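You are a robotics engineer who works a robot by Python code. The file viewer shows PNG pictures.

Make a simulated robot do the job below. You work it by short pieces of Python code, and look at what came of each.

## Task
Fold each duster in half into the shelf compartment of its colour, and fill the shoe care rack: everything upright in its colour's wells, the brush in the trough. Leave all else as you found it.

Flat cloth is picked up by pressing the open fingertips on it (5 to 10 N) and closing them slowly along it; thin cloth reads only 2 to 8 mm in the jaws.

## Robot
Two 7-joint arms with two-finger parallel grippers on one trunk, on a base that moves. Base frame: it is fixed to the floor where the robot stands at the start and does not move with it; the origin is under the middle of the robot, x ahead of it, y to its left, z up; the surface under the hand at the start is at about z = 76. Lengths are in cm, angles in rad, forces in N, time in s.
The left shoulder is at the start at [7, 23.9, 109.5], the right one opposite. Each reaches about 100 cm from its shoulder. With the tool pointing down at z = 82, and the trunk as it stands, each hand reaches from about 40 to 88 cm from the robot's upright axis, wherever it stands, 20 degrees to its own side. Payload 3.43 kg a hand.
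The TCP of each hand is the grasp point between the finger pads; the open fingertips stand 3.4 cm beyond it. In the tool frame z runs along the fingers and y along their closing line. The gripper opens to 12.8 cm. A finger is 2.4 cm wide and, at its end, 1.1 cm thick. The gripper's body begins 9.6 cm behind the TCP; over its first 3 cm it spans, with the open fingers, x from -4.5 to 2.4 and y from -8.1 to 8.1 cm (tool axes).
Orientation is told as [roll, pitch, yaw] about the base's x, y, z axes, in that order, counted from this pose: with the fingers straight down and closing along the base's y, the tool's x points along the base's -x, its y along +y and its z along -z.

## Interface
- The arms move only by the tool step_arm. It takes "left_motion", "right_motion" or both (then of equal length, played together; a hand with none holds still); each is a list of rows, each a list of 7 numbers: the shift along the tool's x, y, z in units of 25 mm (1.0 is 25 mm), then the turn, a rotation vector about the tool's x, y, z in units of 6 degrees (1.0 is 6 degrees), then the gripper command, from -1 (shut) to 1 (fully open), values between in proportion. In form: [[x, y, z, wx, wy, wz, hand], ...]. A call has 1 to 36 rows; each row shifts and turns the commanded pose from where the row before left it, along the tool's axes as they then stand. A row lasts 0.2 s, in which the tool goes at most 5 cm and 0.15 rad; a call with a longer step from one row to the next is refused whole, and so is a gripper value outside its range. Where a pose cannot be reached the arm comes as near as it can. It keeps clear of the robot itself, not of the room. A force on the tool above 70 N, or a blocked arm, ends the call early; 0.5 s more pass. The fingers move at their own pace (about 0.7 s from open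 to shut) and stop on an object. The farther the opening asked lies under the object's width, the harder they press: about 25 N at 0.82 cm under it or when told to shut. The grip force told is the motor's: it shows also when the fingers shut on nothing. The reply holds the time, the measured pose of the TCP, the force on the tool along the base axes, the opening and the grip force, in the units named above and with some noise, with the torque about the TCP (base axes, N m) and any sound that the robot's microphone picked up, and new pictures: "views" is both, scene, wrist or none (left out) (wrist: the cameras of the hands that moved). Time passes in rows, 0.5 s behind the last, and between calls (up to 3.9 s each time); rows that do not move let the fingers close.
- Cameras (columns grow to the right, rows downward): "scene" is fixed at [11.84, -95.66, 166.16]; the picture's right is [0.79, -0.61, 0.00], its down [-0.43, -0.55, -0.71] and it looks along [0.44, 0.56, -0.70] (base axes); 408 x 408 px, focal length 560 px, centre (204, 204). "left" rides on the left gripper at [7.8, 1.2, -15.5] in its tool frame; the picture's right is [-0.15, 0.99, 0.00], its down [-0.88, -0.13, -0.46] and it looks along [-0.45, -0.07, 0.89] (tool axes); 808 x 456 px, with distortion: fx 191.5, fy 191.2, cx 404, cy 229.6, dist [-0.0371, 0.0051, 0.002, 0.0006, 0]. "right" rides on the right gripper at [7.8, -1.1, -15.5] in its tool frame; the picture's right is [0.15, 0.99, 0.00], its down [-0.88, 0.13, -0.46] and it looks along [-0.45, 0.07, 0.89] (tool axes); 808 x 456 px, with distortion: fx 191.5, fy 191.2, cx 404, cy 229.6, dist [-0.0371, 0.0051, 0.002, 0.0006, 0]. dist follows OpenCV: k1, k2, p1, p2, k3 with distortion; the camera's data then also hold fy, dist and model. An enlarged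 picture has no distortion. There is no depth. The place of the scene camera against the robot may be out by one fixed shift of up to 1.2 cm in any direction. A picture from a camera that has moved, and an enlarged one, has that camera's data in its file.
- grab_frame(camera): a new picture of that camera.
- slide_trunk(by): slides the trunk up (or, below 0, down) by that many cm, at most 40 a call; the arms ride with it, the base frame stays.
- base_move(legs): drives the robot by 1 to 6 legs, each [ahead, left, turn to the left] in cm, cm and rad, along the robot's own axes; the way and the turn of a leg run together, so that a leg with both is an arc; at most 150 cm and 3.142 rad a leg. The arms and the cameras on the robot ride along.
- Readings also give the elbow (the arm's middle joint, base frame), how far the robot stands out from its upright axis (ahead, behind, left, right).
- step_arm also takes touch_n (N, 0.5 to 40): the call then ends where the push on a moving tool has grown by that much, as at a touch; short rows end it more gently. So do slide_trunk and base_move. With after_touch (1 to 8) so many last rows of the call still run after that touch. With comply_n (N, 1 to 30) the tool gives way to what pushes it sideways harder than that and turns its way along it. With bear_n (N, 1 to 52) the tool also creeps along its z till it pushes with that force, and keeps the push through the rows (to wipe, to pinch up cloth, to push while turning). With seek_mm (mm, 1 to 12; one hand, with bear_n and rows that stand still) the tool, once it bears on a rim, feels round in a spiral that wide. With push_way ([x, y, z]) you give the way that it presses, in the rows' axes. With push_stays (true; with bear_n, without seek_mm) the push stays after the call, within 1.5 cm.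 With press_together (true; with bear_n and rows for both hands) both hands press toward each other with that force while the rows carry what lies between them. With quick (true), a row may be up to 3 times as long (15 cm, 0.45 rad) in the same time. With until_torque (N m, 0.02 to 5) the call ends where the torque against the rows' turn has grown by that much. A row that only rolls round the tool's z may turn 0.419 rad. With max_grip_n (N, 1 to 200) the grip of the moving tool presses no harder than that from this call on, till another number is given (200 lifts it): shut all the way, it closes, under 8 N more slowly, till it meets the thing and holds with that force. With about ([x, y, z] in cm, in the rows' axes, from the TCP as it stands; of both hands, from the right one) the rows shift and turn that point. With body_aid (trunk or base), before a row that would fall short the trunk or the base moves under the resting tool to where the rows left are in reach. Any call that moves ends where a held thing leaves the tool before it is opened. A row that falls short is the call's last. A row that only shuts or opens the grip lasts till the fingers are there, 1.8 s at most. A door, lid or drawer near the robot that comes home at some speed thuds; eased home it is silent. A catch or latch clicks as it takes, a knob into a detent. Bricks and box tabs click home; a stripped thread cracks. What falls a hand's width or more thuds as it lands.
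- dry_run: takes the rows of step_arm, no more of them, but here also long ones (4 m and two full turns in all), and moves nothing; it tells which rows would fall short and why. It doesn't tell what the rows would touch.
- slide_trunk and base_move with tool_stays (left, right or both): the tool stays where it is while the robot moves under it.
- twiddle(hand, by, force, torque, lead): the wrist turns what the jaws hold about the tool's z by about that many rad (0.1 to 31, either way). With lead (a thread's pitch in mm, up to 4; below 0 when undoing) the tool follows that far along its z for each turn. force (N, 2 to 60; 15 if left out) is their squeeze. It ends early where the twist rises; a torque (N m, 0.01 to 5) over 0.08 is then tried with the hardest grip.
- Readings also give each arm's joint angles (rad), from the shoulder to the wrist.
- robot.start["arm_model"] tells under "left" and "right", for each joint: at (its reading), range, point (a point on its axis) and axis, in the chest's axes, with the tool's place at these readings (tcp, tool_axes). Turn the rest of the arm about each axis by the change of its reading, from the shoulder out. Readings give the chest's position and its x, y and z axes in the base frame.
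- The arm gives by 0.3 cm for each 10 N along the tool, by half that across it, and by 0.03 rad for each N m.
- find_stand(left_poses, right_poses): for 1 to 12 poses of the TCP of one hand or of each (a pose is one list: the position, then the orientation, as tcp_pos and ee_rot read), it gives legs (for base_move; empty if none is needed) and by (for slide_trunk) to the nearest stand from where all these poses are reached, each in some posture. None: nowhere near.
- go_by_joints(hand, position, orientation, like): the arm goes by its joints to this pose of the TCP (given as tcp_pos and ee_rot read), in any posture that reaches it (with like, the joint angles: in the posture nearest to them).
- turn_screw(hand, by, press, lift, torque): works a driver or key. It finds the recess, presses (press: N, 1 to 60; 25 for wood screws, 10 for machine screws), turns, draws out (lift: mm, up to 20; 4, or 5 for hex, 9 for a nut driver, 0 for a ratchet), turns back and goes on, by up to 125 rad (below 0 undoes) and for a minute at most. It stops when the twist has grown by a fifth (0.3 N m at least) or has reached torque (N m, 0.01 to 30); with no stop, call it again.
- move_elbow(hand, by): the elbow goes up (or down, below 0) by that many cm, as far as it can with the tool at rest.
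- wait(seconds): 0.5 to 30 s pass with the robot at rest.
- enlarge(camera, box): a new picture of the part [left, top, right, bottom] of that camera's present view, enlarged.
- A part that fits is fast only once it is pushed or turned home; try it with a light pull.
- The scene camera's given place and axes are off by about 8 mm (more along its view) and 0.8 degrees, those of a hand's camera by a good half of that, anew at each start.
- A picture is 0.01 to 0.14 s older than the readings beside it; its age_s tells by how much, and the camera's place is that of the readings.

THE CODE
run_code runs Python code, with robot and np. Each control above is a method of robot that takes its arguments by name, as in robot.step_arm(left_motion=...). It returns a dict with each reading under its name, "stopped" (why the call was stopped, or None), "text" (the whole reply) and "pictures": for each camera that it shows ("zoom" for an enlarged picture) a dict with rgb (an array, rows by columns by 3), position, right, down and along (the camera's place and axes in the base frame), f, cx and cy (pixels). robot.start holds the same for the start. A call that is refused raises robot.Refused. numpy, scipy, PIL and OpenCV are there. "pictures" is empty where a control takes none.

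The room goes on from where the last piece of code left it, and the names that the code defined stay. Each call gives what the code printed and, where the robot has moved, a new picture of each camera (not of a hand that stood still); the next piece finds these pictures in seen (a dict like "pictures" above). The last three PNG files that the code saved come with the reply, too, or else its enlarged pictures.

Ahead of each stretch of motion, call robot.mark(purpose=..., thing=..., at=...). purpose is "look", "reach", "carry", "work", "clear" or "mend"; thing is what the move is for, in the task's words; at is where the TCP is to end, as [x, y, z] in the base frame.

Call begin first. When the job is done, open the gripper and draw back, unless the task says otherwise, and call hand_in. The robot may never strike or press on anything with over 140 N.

Request:
begin()

```text
The code runs in /workdir/runs/start0.
t: 0.0
left_tcp_pos: [65.43, -0.41, 98.02]
left_ee_rot: [0.001, 0.001, 0.002]
left_contact_force: [-0.3, 0.7, 0.3]
left_ft_torque: [0.02, 0.0, 0.03]
left_grip_width: 12.81
left_gripper_force: 0.1
left_joint angles: [1.499, 0.129, -1.086, 1.346, 1.379, -2.012, 1.155]
left_elbow: [49.87, 26.3, 107.94]
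right_tcp_pos: [34.96, -49.08, 99.81]
right_ee_rot: [0.0, 0.001, 0.0]
right_contact_force: [-0.9, 0.2, 0.6]
right_ft_torque: [0.02, -0.01, -0.02]
right_grip_width: 12.78
right_gripper_force: 0.1
right_joint angles: [0.389, 1.929, -0.199, 2.25, -1.185, 1.522, -2.578]
right_elbow: [4.47, -64.2, 123.84]
trunk travel left (down, up): [-57.5, 36.5]
robot x, y, heading: [0.15, 0.06, 0.004]
stands out: [70.9, 29.9, 34.7, 73.0]
chest position: [0.33, -0.22, 109.42]
chest axes: [[1.0, 0.0, -0.0033], [0.0, 1.0, 0.0019], [0.0033, -0.0019, 1.0]]
at 0 s; pictures: scene, right, left
```

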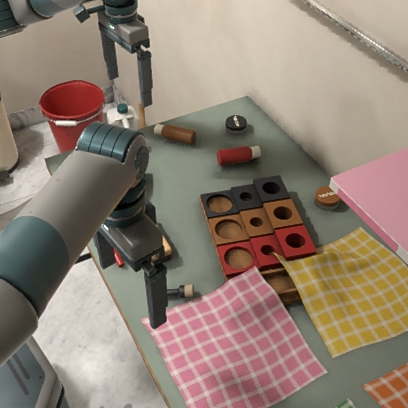

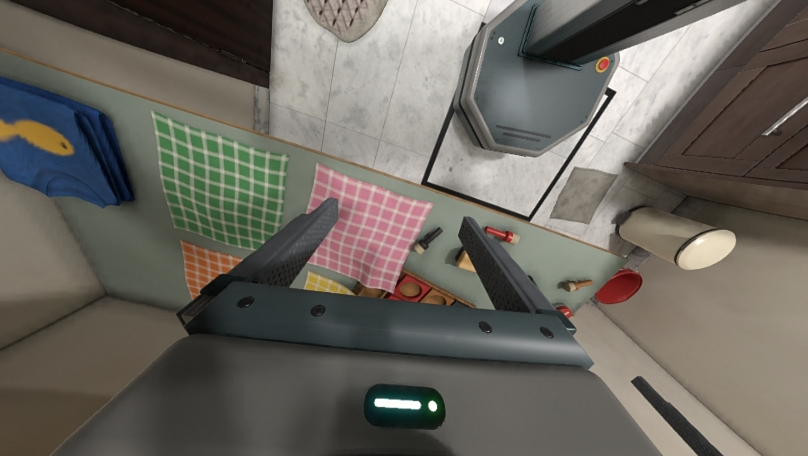

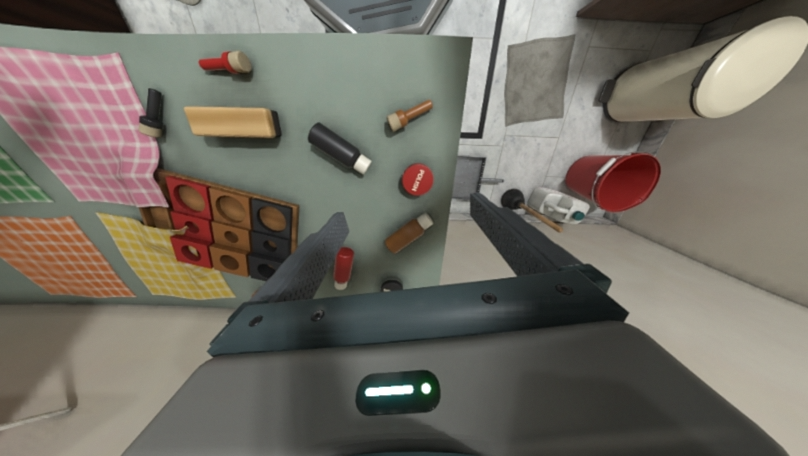

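```python
import json, cv2
from PIL import Image
print(robot.start.keys())
for k,v in robot.start.items():
    if k not in ('pictures','text'): print(k, v)
for c,p in robot.start['pictures'].items():
    print(c, {k:(v if k!='rgb' else v.shape) for k,v in p.items()})
import os; print(os.getcwd(), os.listdir('.'))
r=robot.enlarge(camera='scene', box=[140,80,408,348])
print({k:(v if k!='rgb' else v.shape) for k,v in r['pictures']['zoom'].items()})
```

```text
dict_keys(['stopped', 'text', 't', 'left_tcp_pos', 'left_ee_rot', 'left_contact_force', 'left_ft_torque', 'left_grip_width', 'left_gripper_force', 'left_joint angles', 'left_elbow', 'right_tcp_pos', 'right_ee_rot', 'right_contact_force', 'right_ft_torque', 'right_grip_width', 'right_gripper_force', 'right_joint angles', 'right_elbow', 'trunk travel left (down, up)', 'robot x, y, heading', 'stands out', 'chest position', 'chest axes', 'pictures', 'arm_model'])
stopped None
t 0.0
left_tcp_pos [65.43, -0.41, 98.02]
left_ee_rot [0.001, 0.001, 0.002]
left_contact_force [-0.3, 0.7, 0.3]
left_ft_torque [0.02, 0.0, 0.03]
left_grip_width 12.81
left_gripper_force 0.1
left_joint angles [1.499, 0.129, -1.086, 1.346, 1.379, -2.012, 1.155]
left_elbow [49.87, 26.3, 107.94]
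right_tcp_pos [34.96, -49.08, 99.81]
right_ee_rot [0.0, 0.001, 0.0]
right_contact_force [-0.9, 0.2, 0.6]
right_ft_torque [0.02, -0.01, -0.02]
right_grip_width 12.78
right_gripper_force 0.1
right_joint angles [0.389, 1.929, -0.199, 2.25, -1.185, 1.522, -2.578]
right_elbow [4.47, -64.2, 123.84]
trunk travel left (down, up) [-57.5, 36.5]
robot x, y, heading [0.15, 0.06, 0.004]
stands out [70.9, 29.9, 34.7, 73.0]
chest position [0.33, -0.22, 109.42]
chest axes [[1.0, 0.0, -0.0033], [0.0, 1.0, 0.0019], [0.0033, -0.0019, 1.0]]
arm_model {'left': {'at': [1.49924, 0.12968, -1.08647, 1.34617, 1.37846, -2.01271, 1.15611], 'range': [[-1.15192, 2.96706], [-0.40143, 2.56563], [-2.56563, 2.56563], [0.03491, 2.51327], [-2.86234, 2.86234], [-2.00713, 2.00713], [-3.00197, 3.00197]], 'point': [[6.64, 16.54, 0.03], [6.64, 24.16, 0.01], [19.35, 25.82, -0.86], [49.49, 26.83, -1.4], [56.44, 18.98, 2.7], [64.74, 0.08, 12.59], [64.77, 0.07, 7.09]], 'axis': [[0.0, -1.0, 0.0019], [0.0682, 0.0019, 0.9977], [-0.9893, -0.1292, 0.0678], [-0.0003, -0.4635, -0.8861], [-0.3626, 0.8258, -0.4319], [-0.9148, -0.4038, -0.0041], [-0.0056, 0.0025, 1.0]], 'slides': [False, False, False, False, False, False, False], 'tcp': [64.87, 0.02, -11.01], 'tool_axes': [[-1.0, -0.001, -0.0056], [-0.0009, 1.0, -0.0025], [0.0056, -0.0025, -1.0]]}, 'right': {'at': [0.38938, 1.92841, -0.19932, 2.24955, -1.18455, 1.52228, -2.57785], 'range': [[-1.15192, 2.96706], [-0.40143, 2.56563], [-2.56563, 2.56563], [0.03491, 2.51327], [-2.86234, 2.86234], [-2.00713, 2.00713], [-3.00197, 3.00197]], 'point': [[6.64, -16.12, 0.09], [6.64, -23.73, 0.1], [4.92, -35.76, 4.28], [4.09, -64.06, 14.7], [14.84, -60.82, 15.46], [34.16, -48.6, 14.41], [34.19, -48.62, 8.91]], 'axis': [[0.0, -1.0, 0.0019], [-0.9239, -0.0007, -0.3826], [-0.134, -0.9361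, 0.3253], [-0.1683, 0.345, 0.9234], [0.8442, 0.534, -0.0456], [-0.5348, 0.845, -0.0052], [0.0053, -0.0028, -1.0]], 'slides': [False, False, False, False, False, False, False], 'tcp': [34.29, -48.67, -9.19], 'tool_axes': [[-1.0, -0.0006, -0.0053], [-0.0005, 1.0, -0.0028], [0.0053, -0.0028, -1.0]]}}
scene {'position': array([ 11.84, -95.66, 166.16]), 'right': array([ 0.7894, -0.6139,  0.    ]), 'down': array([-0.4296, -0.5525, -0.7142]), 'along': array([ 0.4384,  0.5638, -0.6999]), 'f': 560.5, 'cx': 204.0, 'cy': 204.0, 'age_s': 0.093, 'rgb': (408, 408, 3)}
right {'position': array([ 27.16, -50.28, 115.22]), 'right': array([-0.1466,  0.9892,  0.0014]), 'down': array([0.8809, 0.1298, 0.4552]), 'along': array([ 0.4501,  0.068 , -0.8905]), 'f': 191.5, 'cx': 404.0, 'cy': 229.6, 'fy': 191.2, 'dist': array([-0.0371,  0.0051,  0.002 ,  0.0006,  0.    ]), 'model': 'radial', 'age_s': 0.045, 'rgb': (456, 808, 3)}
left {'position': array([ 57.9 ,   0.76, 113.5 ]), 'right': array([0.145 , 0.9895, 0.0018]), 'down': array([ 0.8817, -0.13  ,  0.4535]), 'along': array([ 0.4489, -0.064 , -0.8913]), 'f': 191.5, 'cx': 404.0, 'cy': 229.6, 'fy': 191.2, 'dist': array([-0.0371,  0.0051,  0.002 ,  0.0006,  0.    ]), 'model': 'radial', 'age_s': 0.031, 'rgb': (456, 808, 3)}
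/workdir/runs/start0 ['now.json', '.link', '.new', '.mark', '.shown', 'printed.txt', 'pics']
{'position': array([ 11.84, -95.66, 166.16]), 'right': array([ 0.7894, -0.6139,  0.    ]), 'down': array([-0.4296, -0.5525, -0.7142]), 'along': array([ 0.4384,  0.5638, -0.6999]), 'f': 853.3, 'cx': 97.4, 'cy': 188.8, 'age_s': 0.093, 'rgb': (408, 408, 3)}
at 0 s; pictures: 002_zoom.png
```

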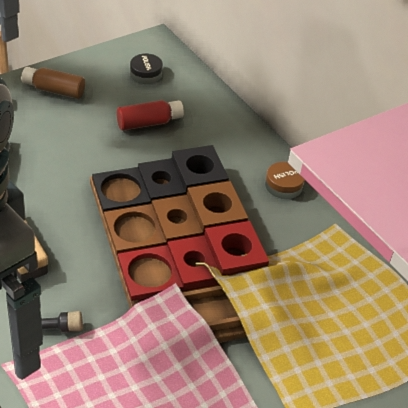

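```python
from scipy.spatial.transform import Rotation as Rot
def proj(p, P):
    P=np.asarray(P,float); d=P-p['position']
    x=d@p['right']; y=d@p['down']; z=d@p['along']
    z=np.where(z>1e-3,z,np.nan)
    x=x/z;y=y/z
    if 'dist' in p and p.get('dist') is not None:
        k1,k2,p1,p2,k3=p['dist']; r2=x*x+y*y
        rad=1+k1*r2+k2*r2*r2+k3*r2**3
        xd=x*rad+2*p1*x*y+p2*(r2+2*x*x); yd=y*rad+p1*(r2+2*y*y)+2*p2*x*y
        x,y=xd,yd
    return np.stack([p['cx']+p['f']*x, p['cy']+p.get('fy',p['f'])*y],-1)
def ray(p,u,v):
    x=(u-p['cx'])/p['f']; y=(v-p['cy'])/p.get('fy',p['f'])
    if 'dist' in p and p.get('dist') is not None:
        k1,k2,p1,p2,k3=p['dist']; xd,yd=x,y
        for i in range(40):
            r2=x*x+y*y; rad=1+k1*r2+k2*r2*r2+k3*r2**3
            x=(xd-(2*p1*x*y+p2*(r2+2*x*x)))/rad; y=(yd-(p1*(r2+2*y*y)+2*p2*x*y))/rad
    d=x*p['right']+y*p['down']+p['along']
    return d/np.linalg.norm(d)
def onz(p,u,v,z):
    d=ray(p,u,v); t=(z-p['position'][2])/d[2]; return p['position']+t*d
def tri(obs):
    A=np.zeros((3,3));b=np.zeros(3)
    for p,u,v in obs:
        d=ray(p,u,v);M=np.eye(3)-np.outer(d,d);A+=M;b+=M@p['position']
    X=np.linalg.solve(A,b)
    res=[np.linalg.norm(np.cross(X-p['position'],ray(p,u,v))) for p,u,v in obs]
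    return X,np.round(res,2)
def ortho(p,x0,x1,y0,y1,z=76,s=8,grid=10,name=None):
    # picture: up = +x, left = +y
    H=int((x1-x0)*s);W=int((y1-y0)*s)
    xs=x1-(np.arange(H)+.5)/s; ys=y1-(np.arange(W)+.5)/s
    X,Y=np.meshgrid(xs,ys,indexing='ij')
    uv=proj(p,np.stack([X,Y,np.full_like(X,z)],-1))
    uv=np.nan_to_num(uv,nan=-10).astype(np.float32)-0.5
    im=cv2.remap(np.ascontiguousarray(p['rgb']),uv[...,0],uv[...,1],cv2.INTER_CUBIC)
    if grid:
        ov=im.copy()
        for x in np.arange(np.ceil(x0/grid)*grid,x1,grid):
            r=int((x1-x)*s); cv2.line(ov,(0,r),(W,r),(0,255,255),1)
        for y in np.arange(np.ceil(y0/grid)*grid,y1,grid):
            c=int((y1-y)*s); cv2.line(ov,(c,0),(c,H),(0,255,255),1)
        im=cv2.addWeighted(ov,.35,im,.65,0)
        for x in np.arange(np.ceil(x0/grid)*grid,x1,grid):
            r=int((x1-x)*s); cv2.putText(im,'%g'%x,(2,r-2),0,.45,(255,255,0),1)
        for y in np.arange(np.ceil(y0/grid)*grid,y1,grid):
            c=int((y1-y)*s); cv2.putText(im,'%g'%y,(c+2,12),0,.45,(255,255,0),1)
    if name: Image.fromarray(im).save(name)
    return im
S0=robot.start['pictures']
ortho(S0['left'],20,120,-110,30,name='ol.png');
ortho(S0['right'],0,110,-160,30,s=6,name='or.png');
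ortho(S0['scene'],20,120,-110,30,name='os.png');
```

```text
at 0 s; pictures: ol.png, or.png, os.png
```

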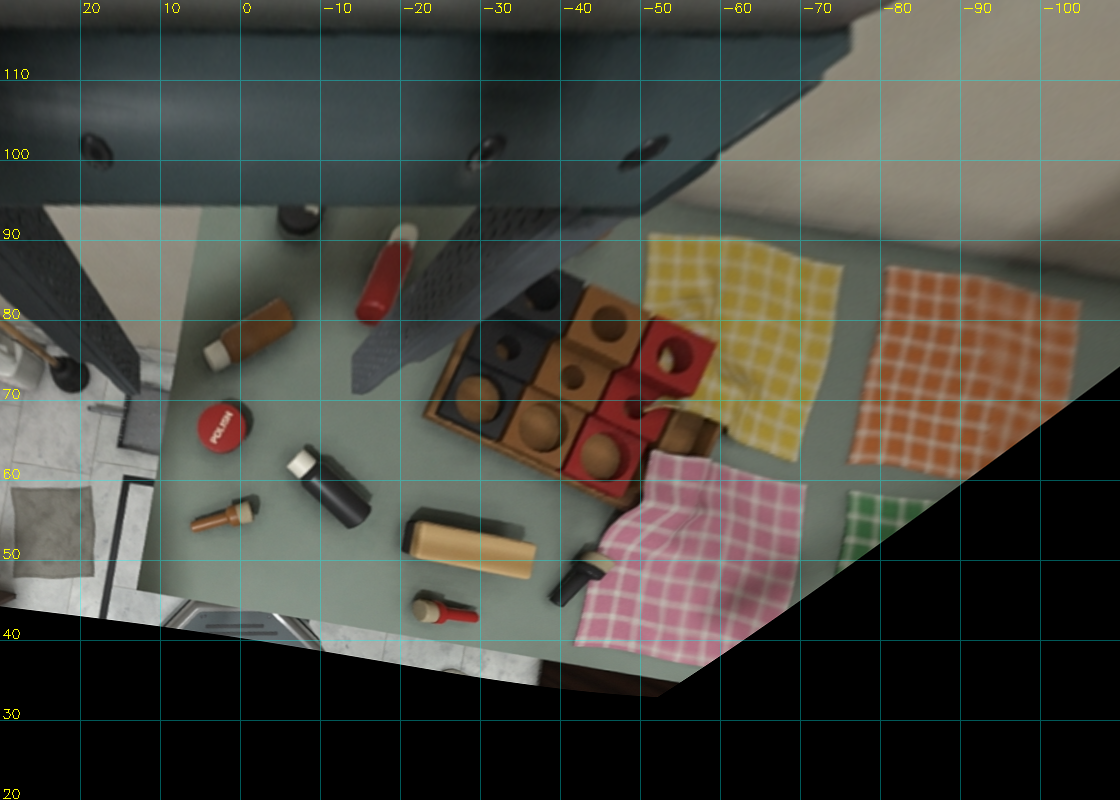

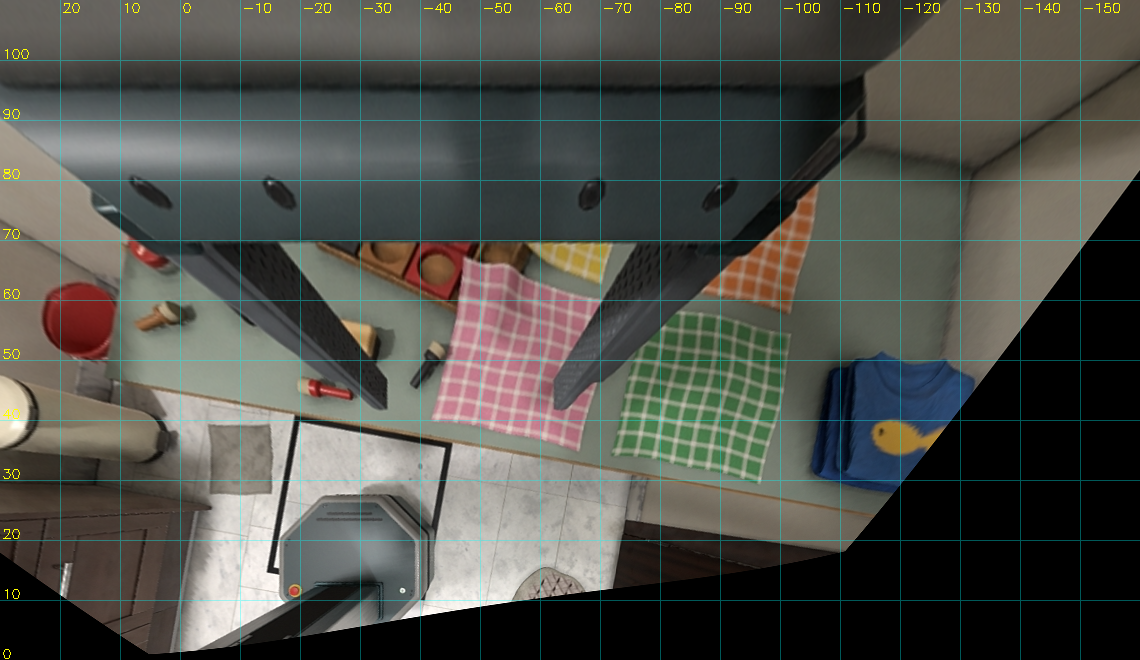

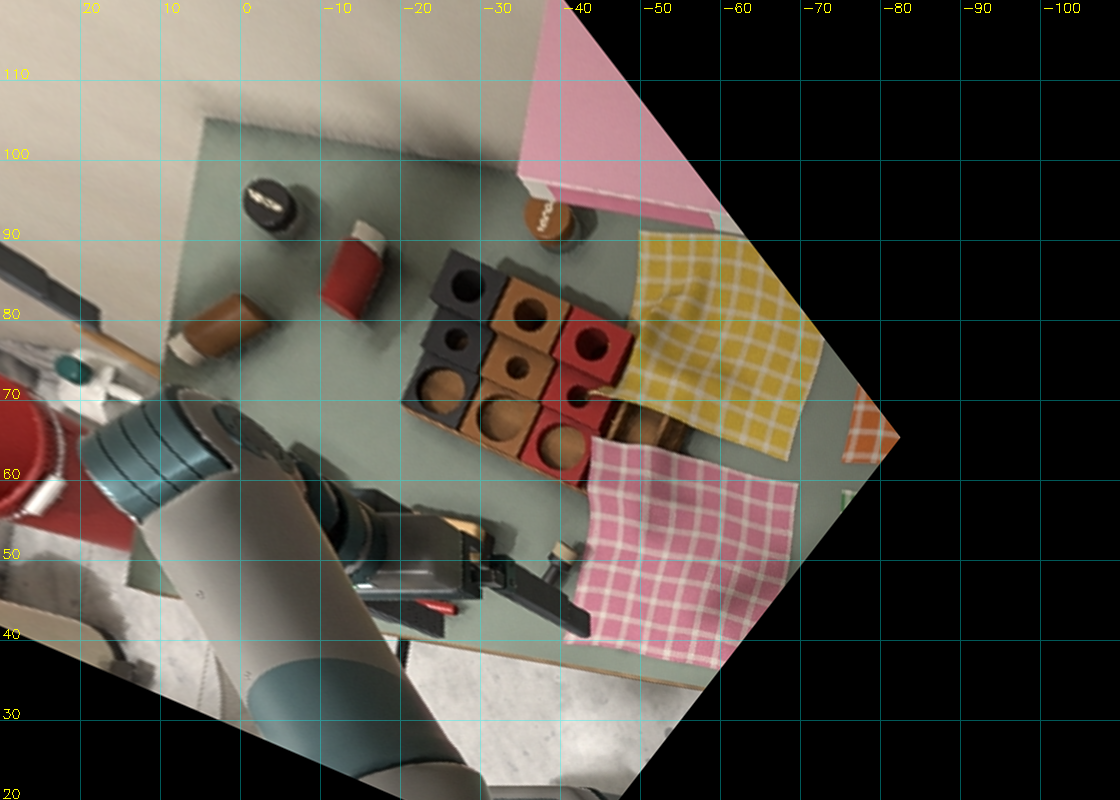

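```python
r1=robot.enlarge(camera='scene', box=[308,140,408,280])
r2=robot.enlarge(camera='left', box=[0,200,300,456])
r3=robot.enlarge(camera='right', box=[0,200,300,456])
```

```text
at 0 s; pictures: 003_zoom.png, 004_zoom.png, 005_zoom.png
```

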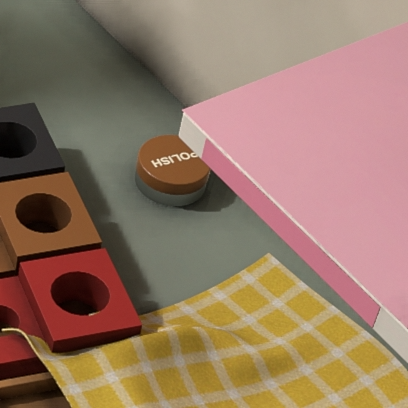

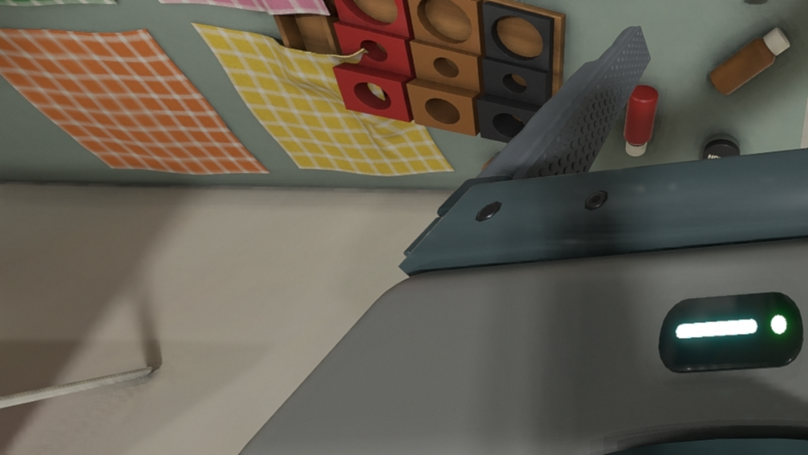

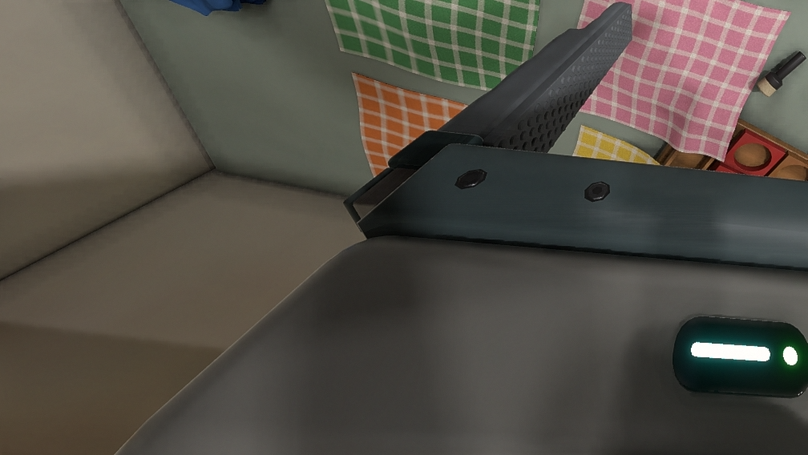

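```python
import time
ortho(S0['right'],-120,120,-220,140,z=0,s=3,grid=20,name='floor.png');
L=S0['left'];R=S0['right'];SC=S0['scene']
for nm,p,u,v in [('scene back-left',SC,247,96),('scene front-left',SC,46,160),('left front-left',L,471,37),('left front',L,130,33),('right back-right',R,106,295),('right front',R,0,47),('right front2',R,424,185),('right fl',R,627,257)]:
    print(nm, onz(p,u,v,76).round(1))
im=Image.fromarray(S0['right']['rgb']).resize((1616,912),Image.LANCZOS); im.save('r2.png')
im=Image.fromarray(S0['left']['rgb']).resize((1616,912),Image.LANCZOS); im.save('l2.png')
```

```text
scene back-left [105.1   4.3  76. ]
scene front-left [46.8 13.6 76. ]
left front-left [46.2 12.6 76. ]
left front [ 37.5 -38.   76. ]
right back-right [  81.6 -132.8   76. ]
right front [  23.7 -115.6   76. ]
right front2 [ 36.1 -44.7  76. ]
right fl [46.3 11.2 76. ]
at 0 s; pictures: floor.png, r2.png, l2.png
```

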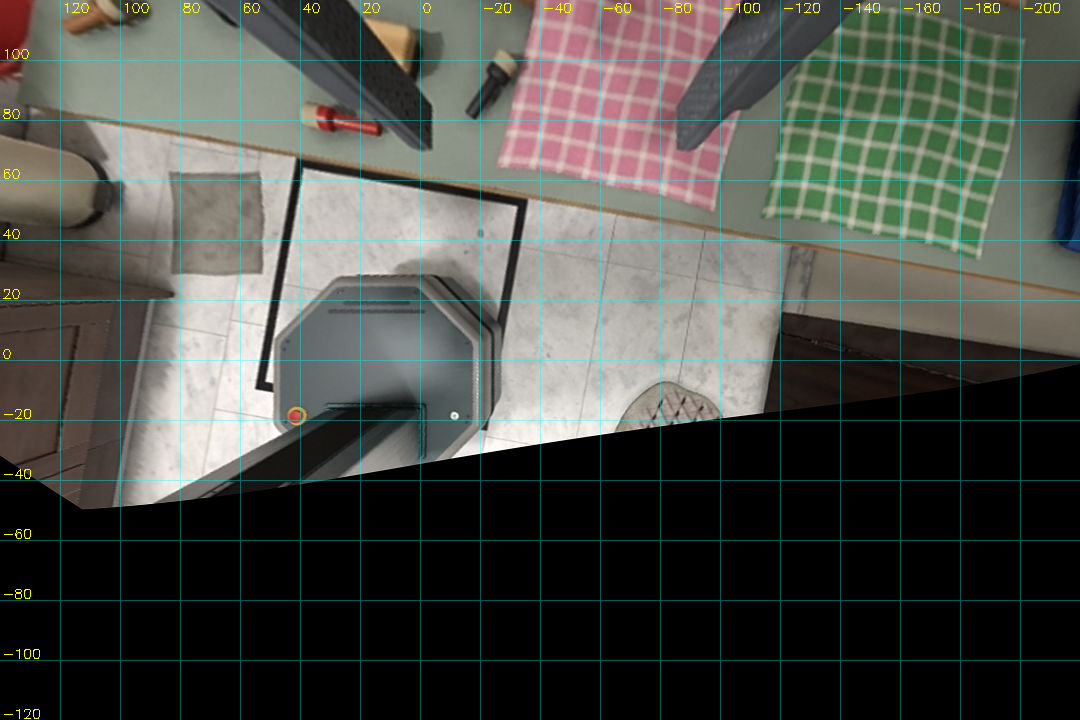

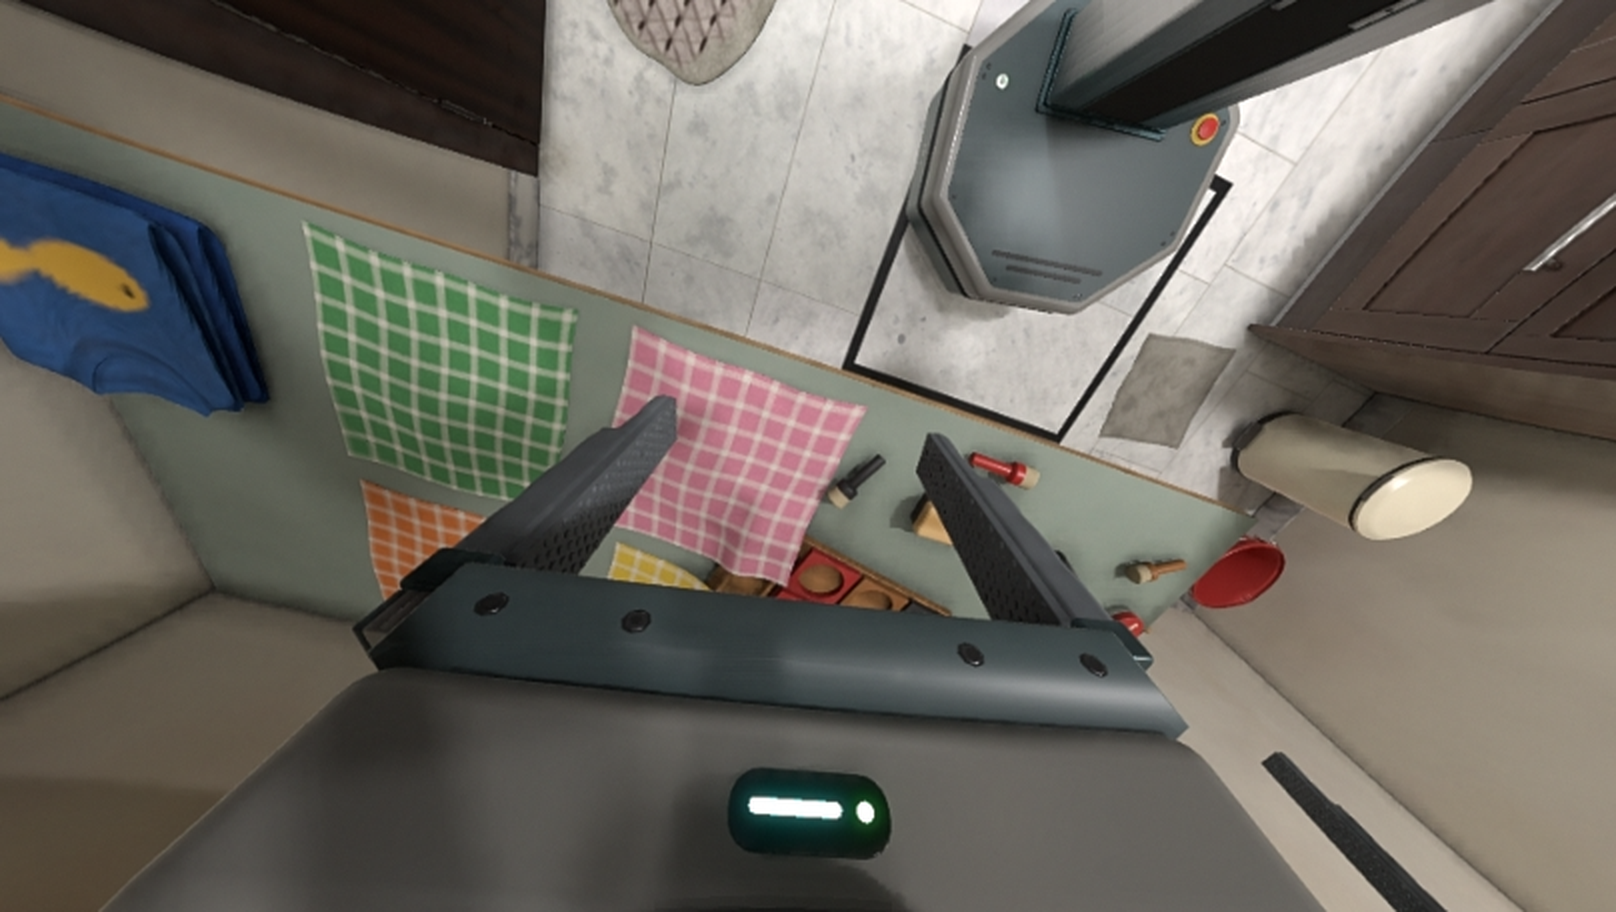

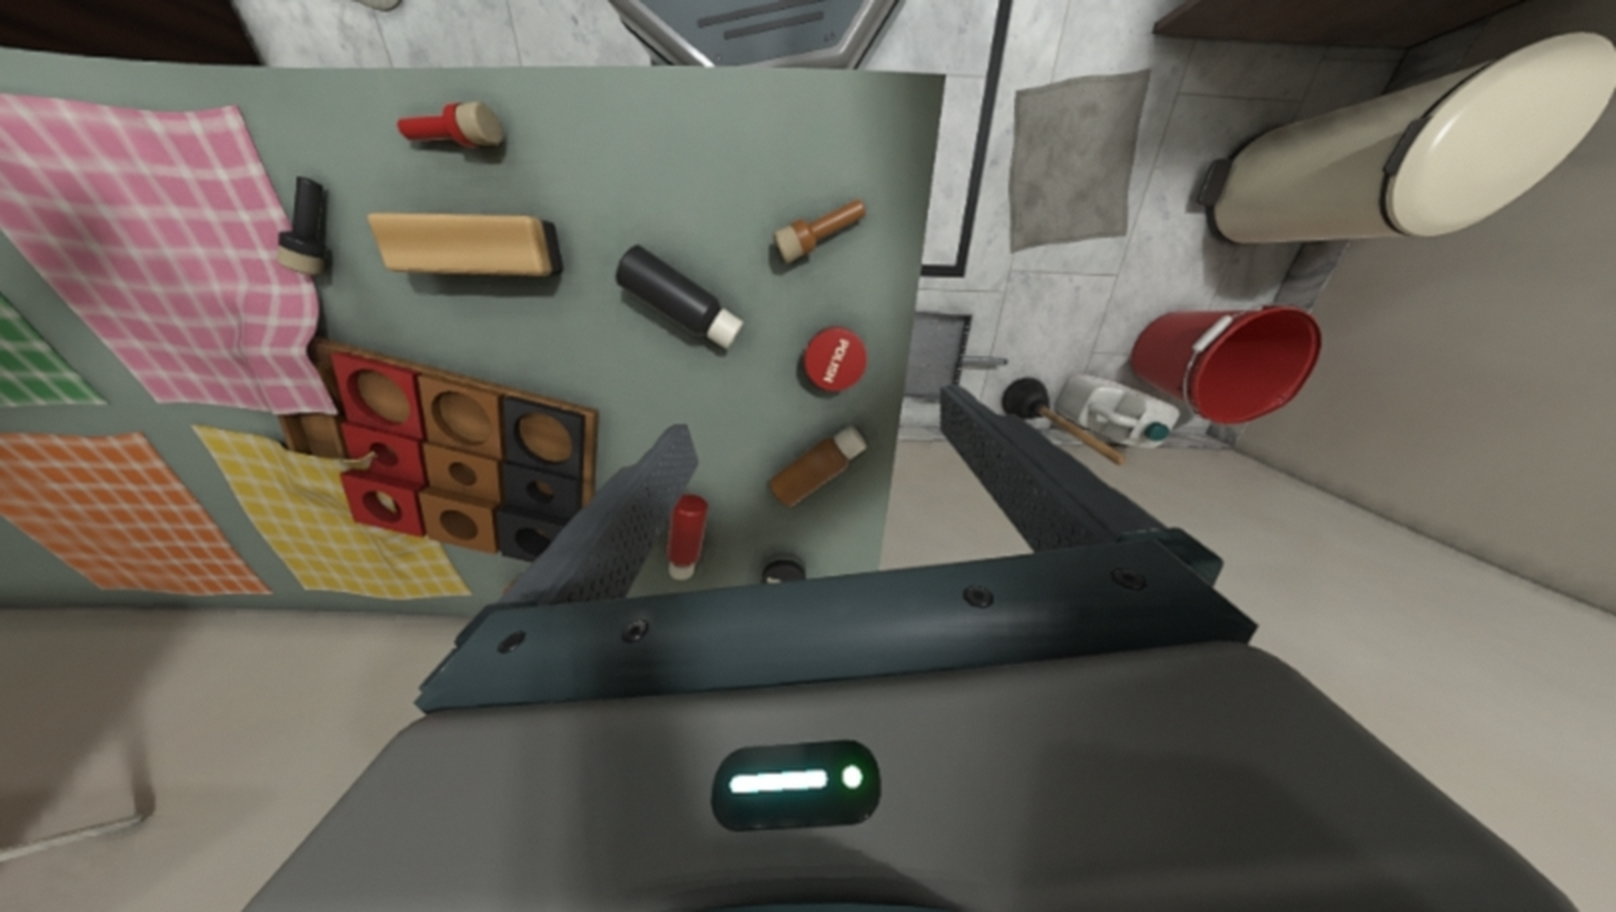

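```python
r1=robot.enlarge(camera='left', box=[120,170,300,300])
r2=robot.enlarge(camera='right', box=[270,0,430,90])
r3=robot.enlarge(camera='scene', box=[235,215,335,315])
print(tri([(R,348,42),(L,189,5)]))
```

```text
(array([ -5.65857675, -80.52634313,   4.33202545]), array([0.55, 0.55]))
at 0 s; pictures: 006_zoom.png, 007_zoom.png, 008_zoom.png
```

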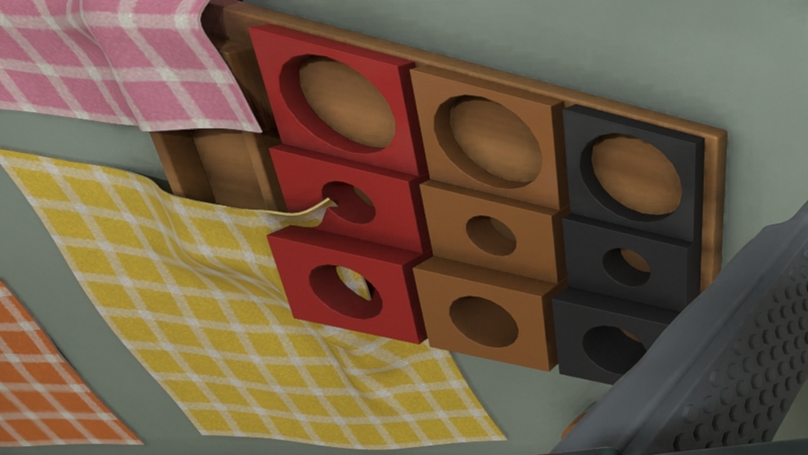

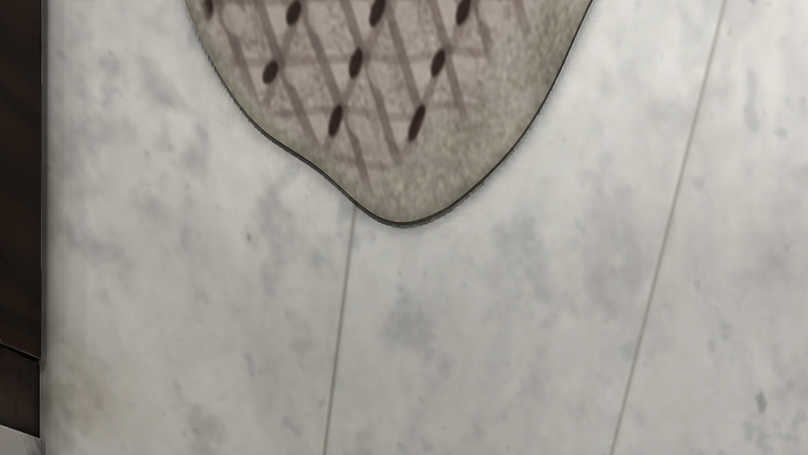

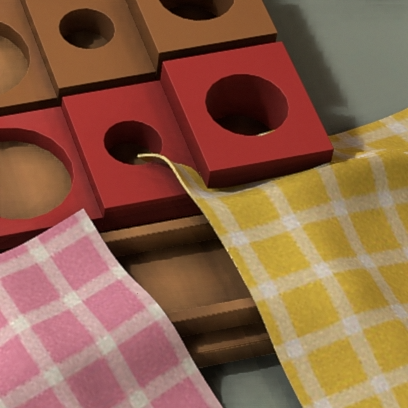

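```python
R0=np.diag([-1.,1.,-1.])
TH=np.radians(-10.0)
def Rz(a): return Rot.from_euler('z',a).as_matrix()
def Ry(a): return Rot.from_euler('y',a).as_matrix()
def Rx(a): return Rot.from_euler('x',a).as_matrix()
RT=Rz(TH)
def T2B(p): return np.asarray(p,float)@RT.T
def B2T(p): return np.asarray(p,float)@RT
def rpy2R(e): return Rot.from_euler('xyz',e).as_matrix()@R0
def R2rpy(R): return Rot.from_matrix(R@R0.T).as_euler('xyz')
def RTab(yaw=0,pitch=0,roll=0): # degrees, table frame -> base rotation
    return RT@Rz(np.radians(yaw))@Ry(np.radians(pitch))@Rx(np.radians(roll))@R0
st=dict(robot.start)
grip={'left':1.0,'right':1.0}
def upd(r):
    global st
    for k,v in r.items():
        if k not in('pictures',): st[k]=v
    return r
def pose(h): return np.array(st[h+'_tcp_pos'],float), rpy2R(st[h+'_ee_rot'])
def show(hs=('left','right')):
    print('t',st['t'],'stopped:',st.get('stopped'),'base',st['robot x, y, heading'],'chest z',st['chest position'][2])
    for h in hs:
        p,R=pose(h); e=Rot.from_matrix(RT.T@R@R0.T).as_euler('xyz',degrees=True)
        print(' ',h,'T',B2T(p).round(2),'rpy',e.round(1),'F',B2T(st[h+'_contact_force']).round(1),'w',st[h+'_grip_width'],'gf',st[h+'_gripper_force'],'elb',B2T(st[h+'_elbow']).round(0),'q',np.round(st[h+'_joint angles'],2))
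    for l in st['text'].split('\n'):
        if any(w in l.lower() for w in('sound','heard','short','thud','click','note','reach')): print('  !',l)
def to_rows(p0,Rs,path):
    rows=[];p=p0.copy();R=Rs.copy()
    for (q,Q,g) in path:
        d=R.T@(q-p)/2.5; w=Rot.from_matrix(R.T@Q).as_rotvec()/np.radians(6)
        rows.append([float(x) for x in (*d,*w,np.clip(g,-1,1))]); p=q;R=Q
    return rows
from scipy.ndimage import gaussian_filter1d
def dense(way,smooth=0.06,N=400):
    # way: list of (p,R,g); returns densely sampled, corner-rounded path and its cost length
    P=np.array([w[0] for w in way]);Q=Rot.from_matrix([w[1] for w in way]);G=np.array([w[2] for w in way],float)
    seg=[max(np.linalg.norm(P[i+1]-P[i])/5.,(Q[i].inv()*Q[i+1]).magnitude()/0.15,1e-3) for i in range(len(way)-1)]
    return P,Q,G,np.array(seg)
def plan(ways,speed=0.7,smooth=0.05,n=None,ease=True):
    # ways: {hand:[(p,R,g),...]} same number of waypoints; starts from present pose
    from scipy.spatial.transform import Slerp
    D={}
    for h,w in ways.items():
        p,R=pose(h); D[h]=dense([(p,R,grip[h])]+list(w))
    seg=np.max([D[h][3] for h in D],0); s=np.r_[0,np.cumsum(seg)]; Ltot=s[-1]
    if n is None: n=max(2,int(np.ceil(Ltot/speed))+(2 if ease else 0))
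    if ease and n>3:
        v=np.minimum(1,np.minimum(np.arange(n)+.7,n-np.arange(n)-.3)/2.2)
    else: v=np.ones(n)
    ss=np.cumsum(v)/v.sum()*Ltot; ss[-1]=Ltot
    out={}
    g=np.linspace(0,Ltot,401)
    for h,(P,Q,G,_) in D.items():
        Pd=np.stack([np.interp(g,s,P[:,k]) for k in range(3)],1)
        if smooth>0 and len(s)>2:
            pad=200; ext=np.vstack([2*Pd[0]-Pd[pad:0:-1],Pd,2*Pd[-1]-Pd[-2:-pad-2:-1]])
            Pd=gaussian_filter1d(ext,smooth*400,axis=0)[pad:-pad]
        sl=Slerp(s,Q)
        out[h]=[(np.array([np.interp(x,g,Pd[:,k]) for k in range(3)]),sl(min(x,Ltot)).as_matrix(),float(np.interp(x,s,G))) for x in ss]
    return out
def mkrows(paths):
    return {h+'_motion':to_rows(*pose(h),pa) for h,pa in paths.items()}
def dry(paths):
    r=robot.dry_run(**mkrows(paths)); print(r['text']); return r
def run(paths,**kw):
    n=len(next(iter(paths.values())))
    for i in range(0,n,36):
        sub={h:pa[i:i+36] for h,pa in paths.items()}
        r=upd(robot.step_arm(**mkrows(sub),**kw))
        for h in sub: grip[h]=sub[h][-1][2]
        if r['stopped']: break
    return r
def mark(purpose,thing,at): robot.mark(purpose=purpose,thing=thing,at=[float(x) for x in at])
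def cam_pose(h,p,R):
    s=1 if h=='left' else -1
    d=dict(S0[h]); d['position']=p+R@np.array([7.8,1.2 if s>0 else -1.1,-15.5])
    d['right']=R@np.array([-.147*s,.989,0]); d['down']=R@np.array([-.881,-.13*s,-.455]); d['along']=R@np.array([-.45,-.067*s,.89]); return d
# bracket foot on the wall
d=B2T(ray(L,72,408)); o=B2T(L['position']); print('bracket',o+d*(103.3-o[0])/d[0])
for z in (100,105,110,115,120): print(z,B2T(onz(SC,331,180,z)).round(1),B2T(onz(SC,408,150,z)).round(1),B2T(onz(SC,408,257,z)).round(1))
show()
pl=plan({'right':[(T2B([47,-42,126]),RTab(yaw=-10,pitch=-52),1.0)]})
print(len(pl['right'])); dry(pl);
```

```text
bracket [103.3        -49.90512442  98.51186149]
100 [ 82.5 -37.6 100. ] [100.3 -37.6 100. ] [ 82.1 -57.4 100. ]
105 [ 78.4 -41.7 105. ] [ 94.9 -41.7 105. ] [ 78.1 -60.1 105. ]
110 [ 74.3 -45.8 110. ] [ 89.4 -45.8 110. ] [ 74.  -62.7 110. ]
115 [ 70.2 -50.  115. ] [ 84.  -49.9 115. ] [ 69.9 -65.3 115. ]
120 [ 66.1 -54.1 120. ] [ 78.5 -54.1 120. ] [ 65.8 -67.9 120. ]
t 0.0 stopped: None base [0.15, 0.06, 0.004] chest z 109.42
  left T [64.51 10.96 98.02] rpy [ 0.1  0.1 10.1] F [-0.4  0.6  0.3] w 12.81 gf 0.1 elb [ 45.  35. 108.] q [ 1.5   0.13 -1.09  1.35  1.38 -2.01  1.16]
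  right T [ 42.95 -42.26  99.81] rpy [ 0.   0.1 10. ] F [-0.9  0.   0.6] w 12.78 gf 0.1 elb [ 16. -62. 124.] q [ 0.39  1.93 -0.2   2.25 -1.18  1.52 -2.58]
12
every row is in reach
at 0 s; pictures: scene
```

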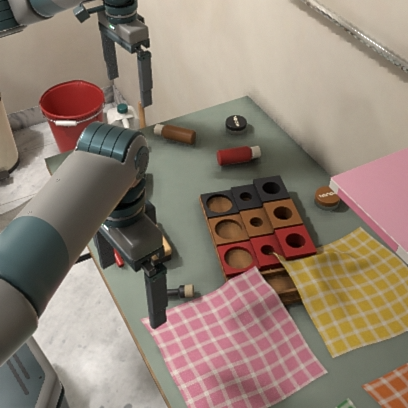

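```python
mark('look','shelf compartments',pl['right'][-1][0])
r=run(pl,views='both'); show()
P1=r['pictures']
Image.fromarray(P1['right']['rgb']).resize((1616,912),Image.LANCZOS).rotate(180).save('a.png')
```

```text
t 3.9 stopped: None base [0.15, 0.06, 0.004] chest z 109.38
  left T [64.5  10.95 98.01] rpy [ 0.1  0.1 10.1] F [-0.5  0.7 -0.1] w 12.81 gf 0.0 elb [ 45.  35. 108.] q [ 1.5   0.13 -1.09  1.34  1.38 -2.01  1.15]
  right T [ 46.96 -41.93 126.07] rpy [ -0.1 -51.7 -10. ] F [ 0.3  0.4 -0.3] w 12.78 gf 0.1 elb [  4. -60. 130.] q [ 0.71  2.15  0.06  2.26 -1.4   1.3  -2.17]
at 4 s; pictures: scene, right, a.png
```

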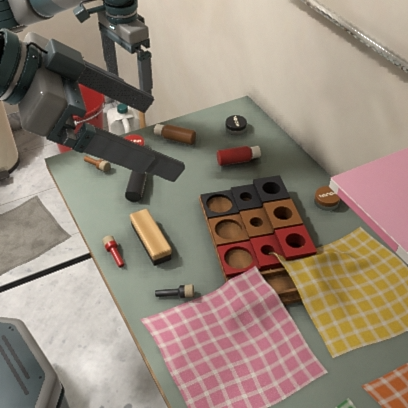

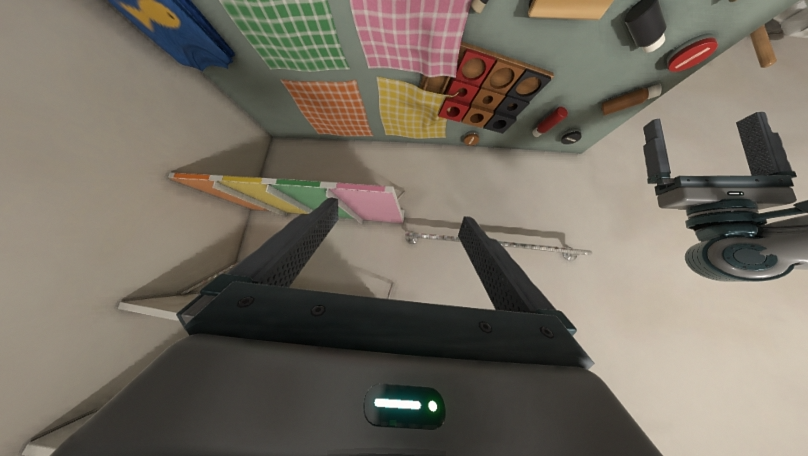

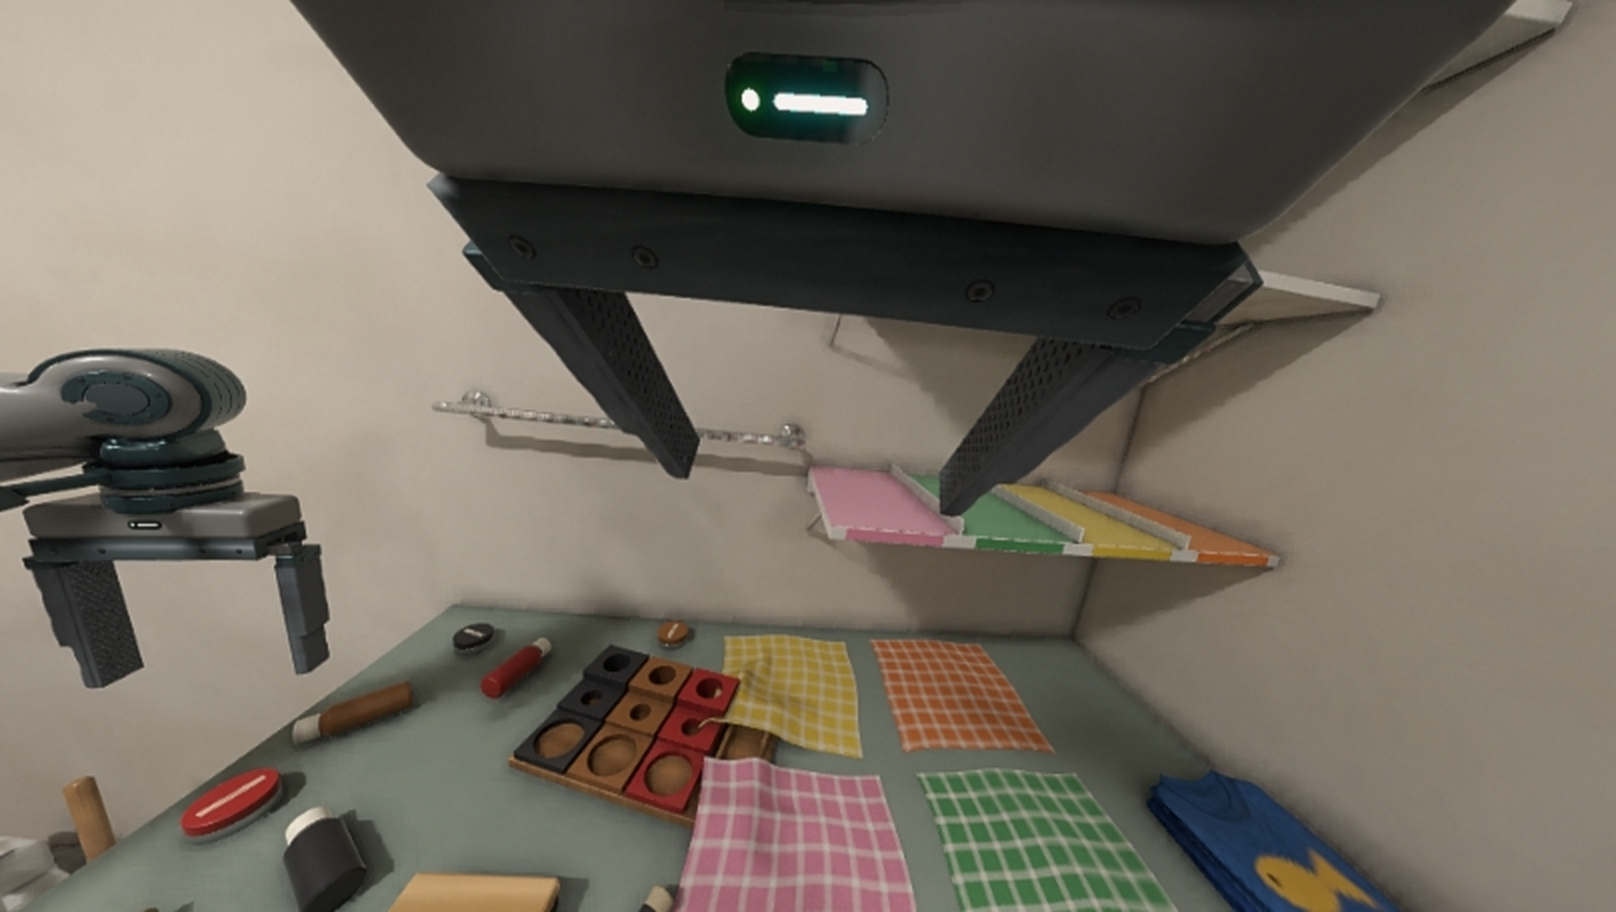

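```python
Z1=robot.enlarge(camera='right', box=[290,160,430,240])['pictures']['zoom']
Z2=robot.enlarge(camera='right', box=[150,150,310,240])['pictures']['zoom']
Z3=robot.enlarge(camera='right', box=[100,220,420,400])['pictures']['zoom']
```

```text
at 4 s; pictures: 013_zoom.png, 014_zoom.png, 015_zoom.png
```

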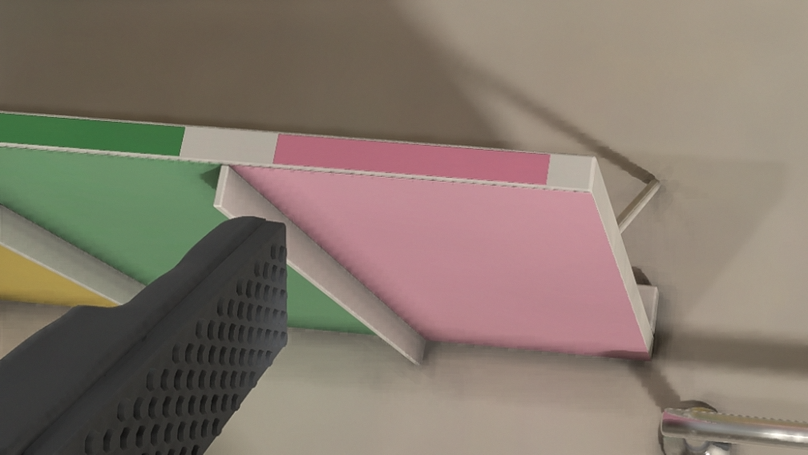

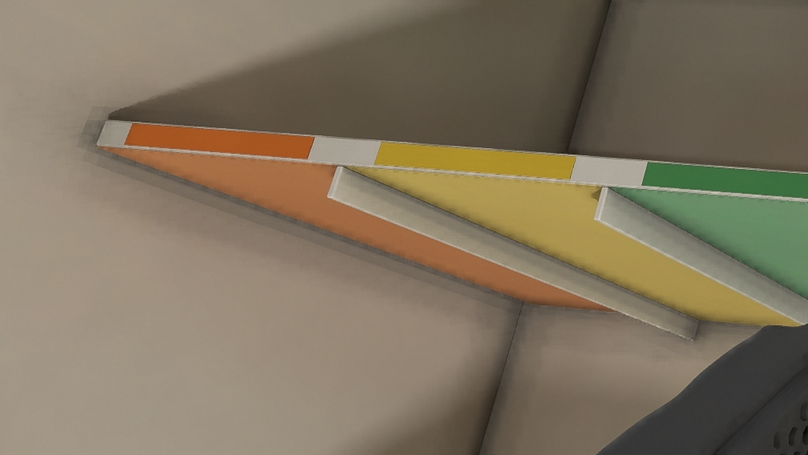

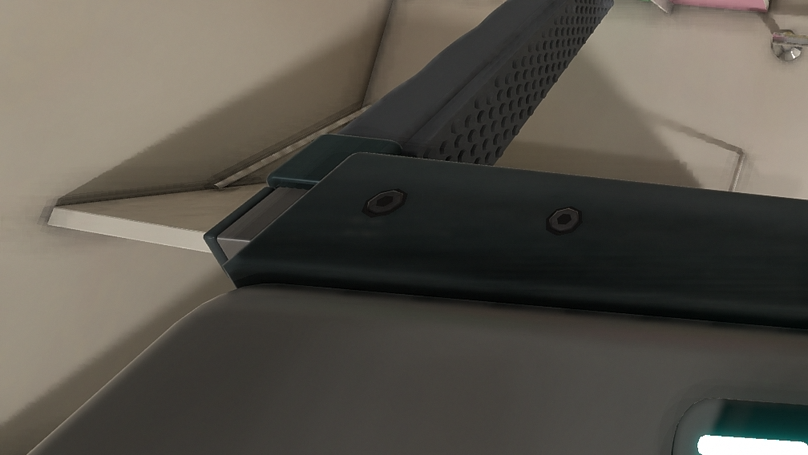

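```python
def onu(p,px,py,u):
    d=B2T(ray(p,px,py)); o=B2T(p['position']); return o+d*(u-o[0])/d[0]
def onv(p,px,py,v):
    d=B2T(ray(p,px,py)); o=B2T(p['position']); return o+d*(v-o[1])/d[1]
Zs=robot.enlarge(camera='scene', box=[308,140,408,280])['pictures']['zoom']
X,res=tri([(Z1,591,192),(Zs,183,110)]); print('front-left top',B2T(X),res)
X2,res=tri([(Z1,597,158),(Zs,179,137)]); print('front-left bottom',B2T(X2),res)
X3,res=tri([(Z1,548,186),(Zs,207,137)]); print('label left top',B2T(X3),res)
X3,res=tri([(Z1,273,164),(Zs,381,305)]); print('label right top',B2T(X3),res)
print('bracket',B2T(tri([(Z1,658,181),(L,72,408)])[0]))
zs=B2T(X)[2]; uf=B2T(X)[0]
for nm,p,a,b in [('back-left',Z1,650,358),('div1 front',Z1,228,166),('div1 back',Z1,428,340),('div2 front',Z2,606,187),('div3 front',Z2,342,167),('div3 back',Z2,699,321),('right front',Z2,97,146),('right back',Z2,522,303)]:
    print(nm,B2T(onz(p,a,b,zs)).round(1), onu(p,a,b,uf if 'front' in nm else 103.3).round(1))
print('div top',onu(Z1,217,206,uf),onu(Z2,596,219,uf),onu(Z2,329,196,uf))
print('upper board right front', onv(Z3,57,207,-116.6),onv(Z3,48,224,-116.6),'upper bracket',onu(Z3,742,150,103.3))
print('third', onv(P1['right'],27,444,-116.6))
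print('rail',onu(P1['right'],411,239,103.3),onu(P1['right'],569,256,103.3))
def orthoT(p,u0,u1,v0,v1,z=76,s=10,grid=5,name=None):
    q=dict(p)
    for k in('position','right','down','along'): q[k]=B2T(p[k])
    return ortho(q,u0,u1,v0,v1,z,s,grid,name)
orthoT(P1['right'],40,105,-120,-15,name='a.png');orthoT(R,40,105,-120,-15,name='b.png');orthoT(P1['scene'],40,105,-80,25,name='c.png');
```

```text
front-left top [ 71.85991534 -48.1604653  112.85518173] [0.32 0.32]
front-left bottom [ 71.943277   -48.17690818 111.17667237] [0.22 0.22]
label left top [ 71.88602078 -50.0667648  112.67896578] [0.27 0.27]
label right top [ 71.82329788 -62.25934537 112.70942849] [0.3 0.3]
bracket [103.07690594 -49.60943649  98.59065579]
back-left [ 99.4 -48.2 112.9] [103.3 -48.6 111.9]
div1 front [ 71.4 -64.3 112.9] [ 71.9 -64.5 112.7]
div1 back [100.3 -63.9 112.9] [103.3 -64.9 112.1]
div2 front [ 71.3 -80.6 112.9] [ 71.9 -81.2 112.6]
div3 front [ 71.4 -97.  112.9] [ 71.9 -97.6 112.7]
div3 back [100.8 -97.  112.9] [103.3 -99.  112.3]
right front [  71.2 -112.8  112.9] [  71.9 -114.   112.6]
right back [ 100.3 -113.9  112.9] [ 103.3 -117.   112.1]
div top [ 71.85991534 -64.64553402 114.55269655] [ 71.85991534 -81.21560411 114.53484068] [ 71.85991534 -97.79694535 114.4817492 ]
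upper board right front [  73.51609506 -116.6         147.12335946] [  73.37768835 -116.6         148.76558321] upper bracket [103.3        -49.95878294 134.86066501]
third [  69.23263133 -116.6         173.73140017]
rail [103.3        -44.78599517 118.16896839] [103.3         13.39703697 118.43001164]
at 4 s; pictures: a.png, b.png, c.png
```

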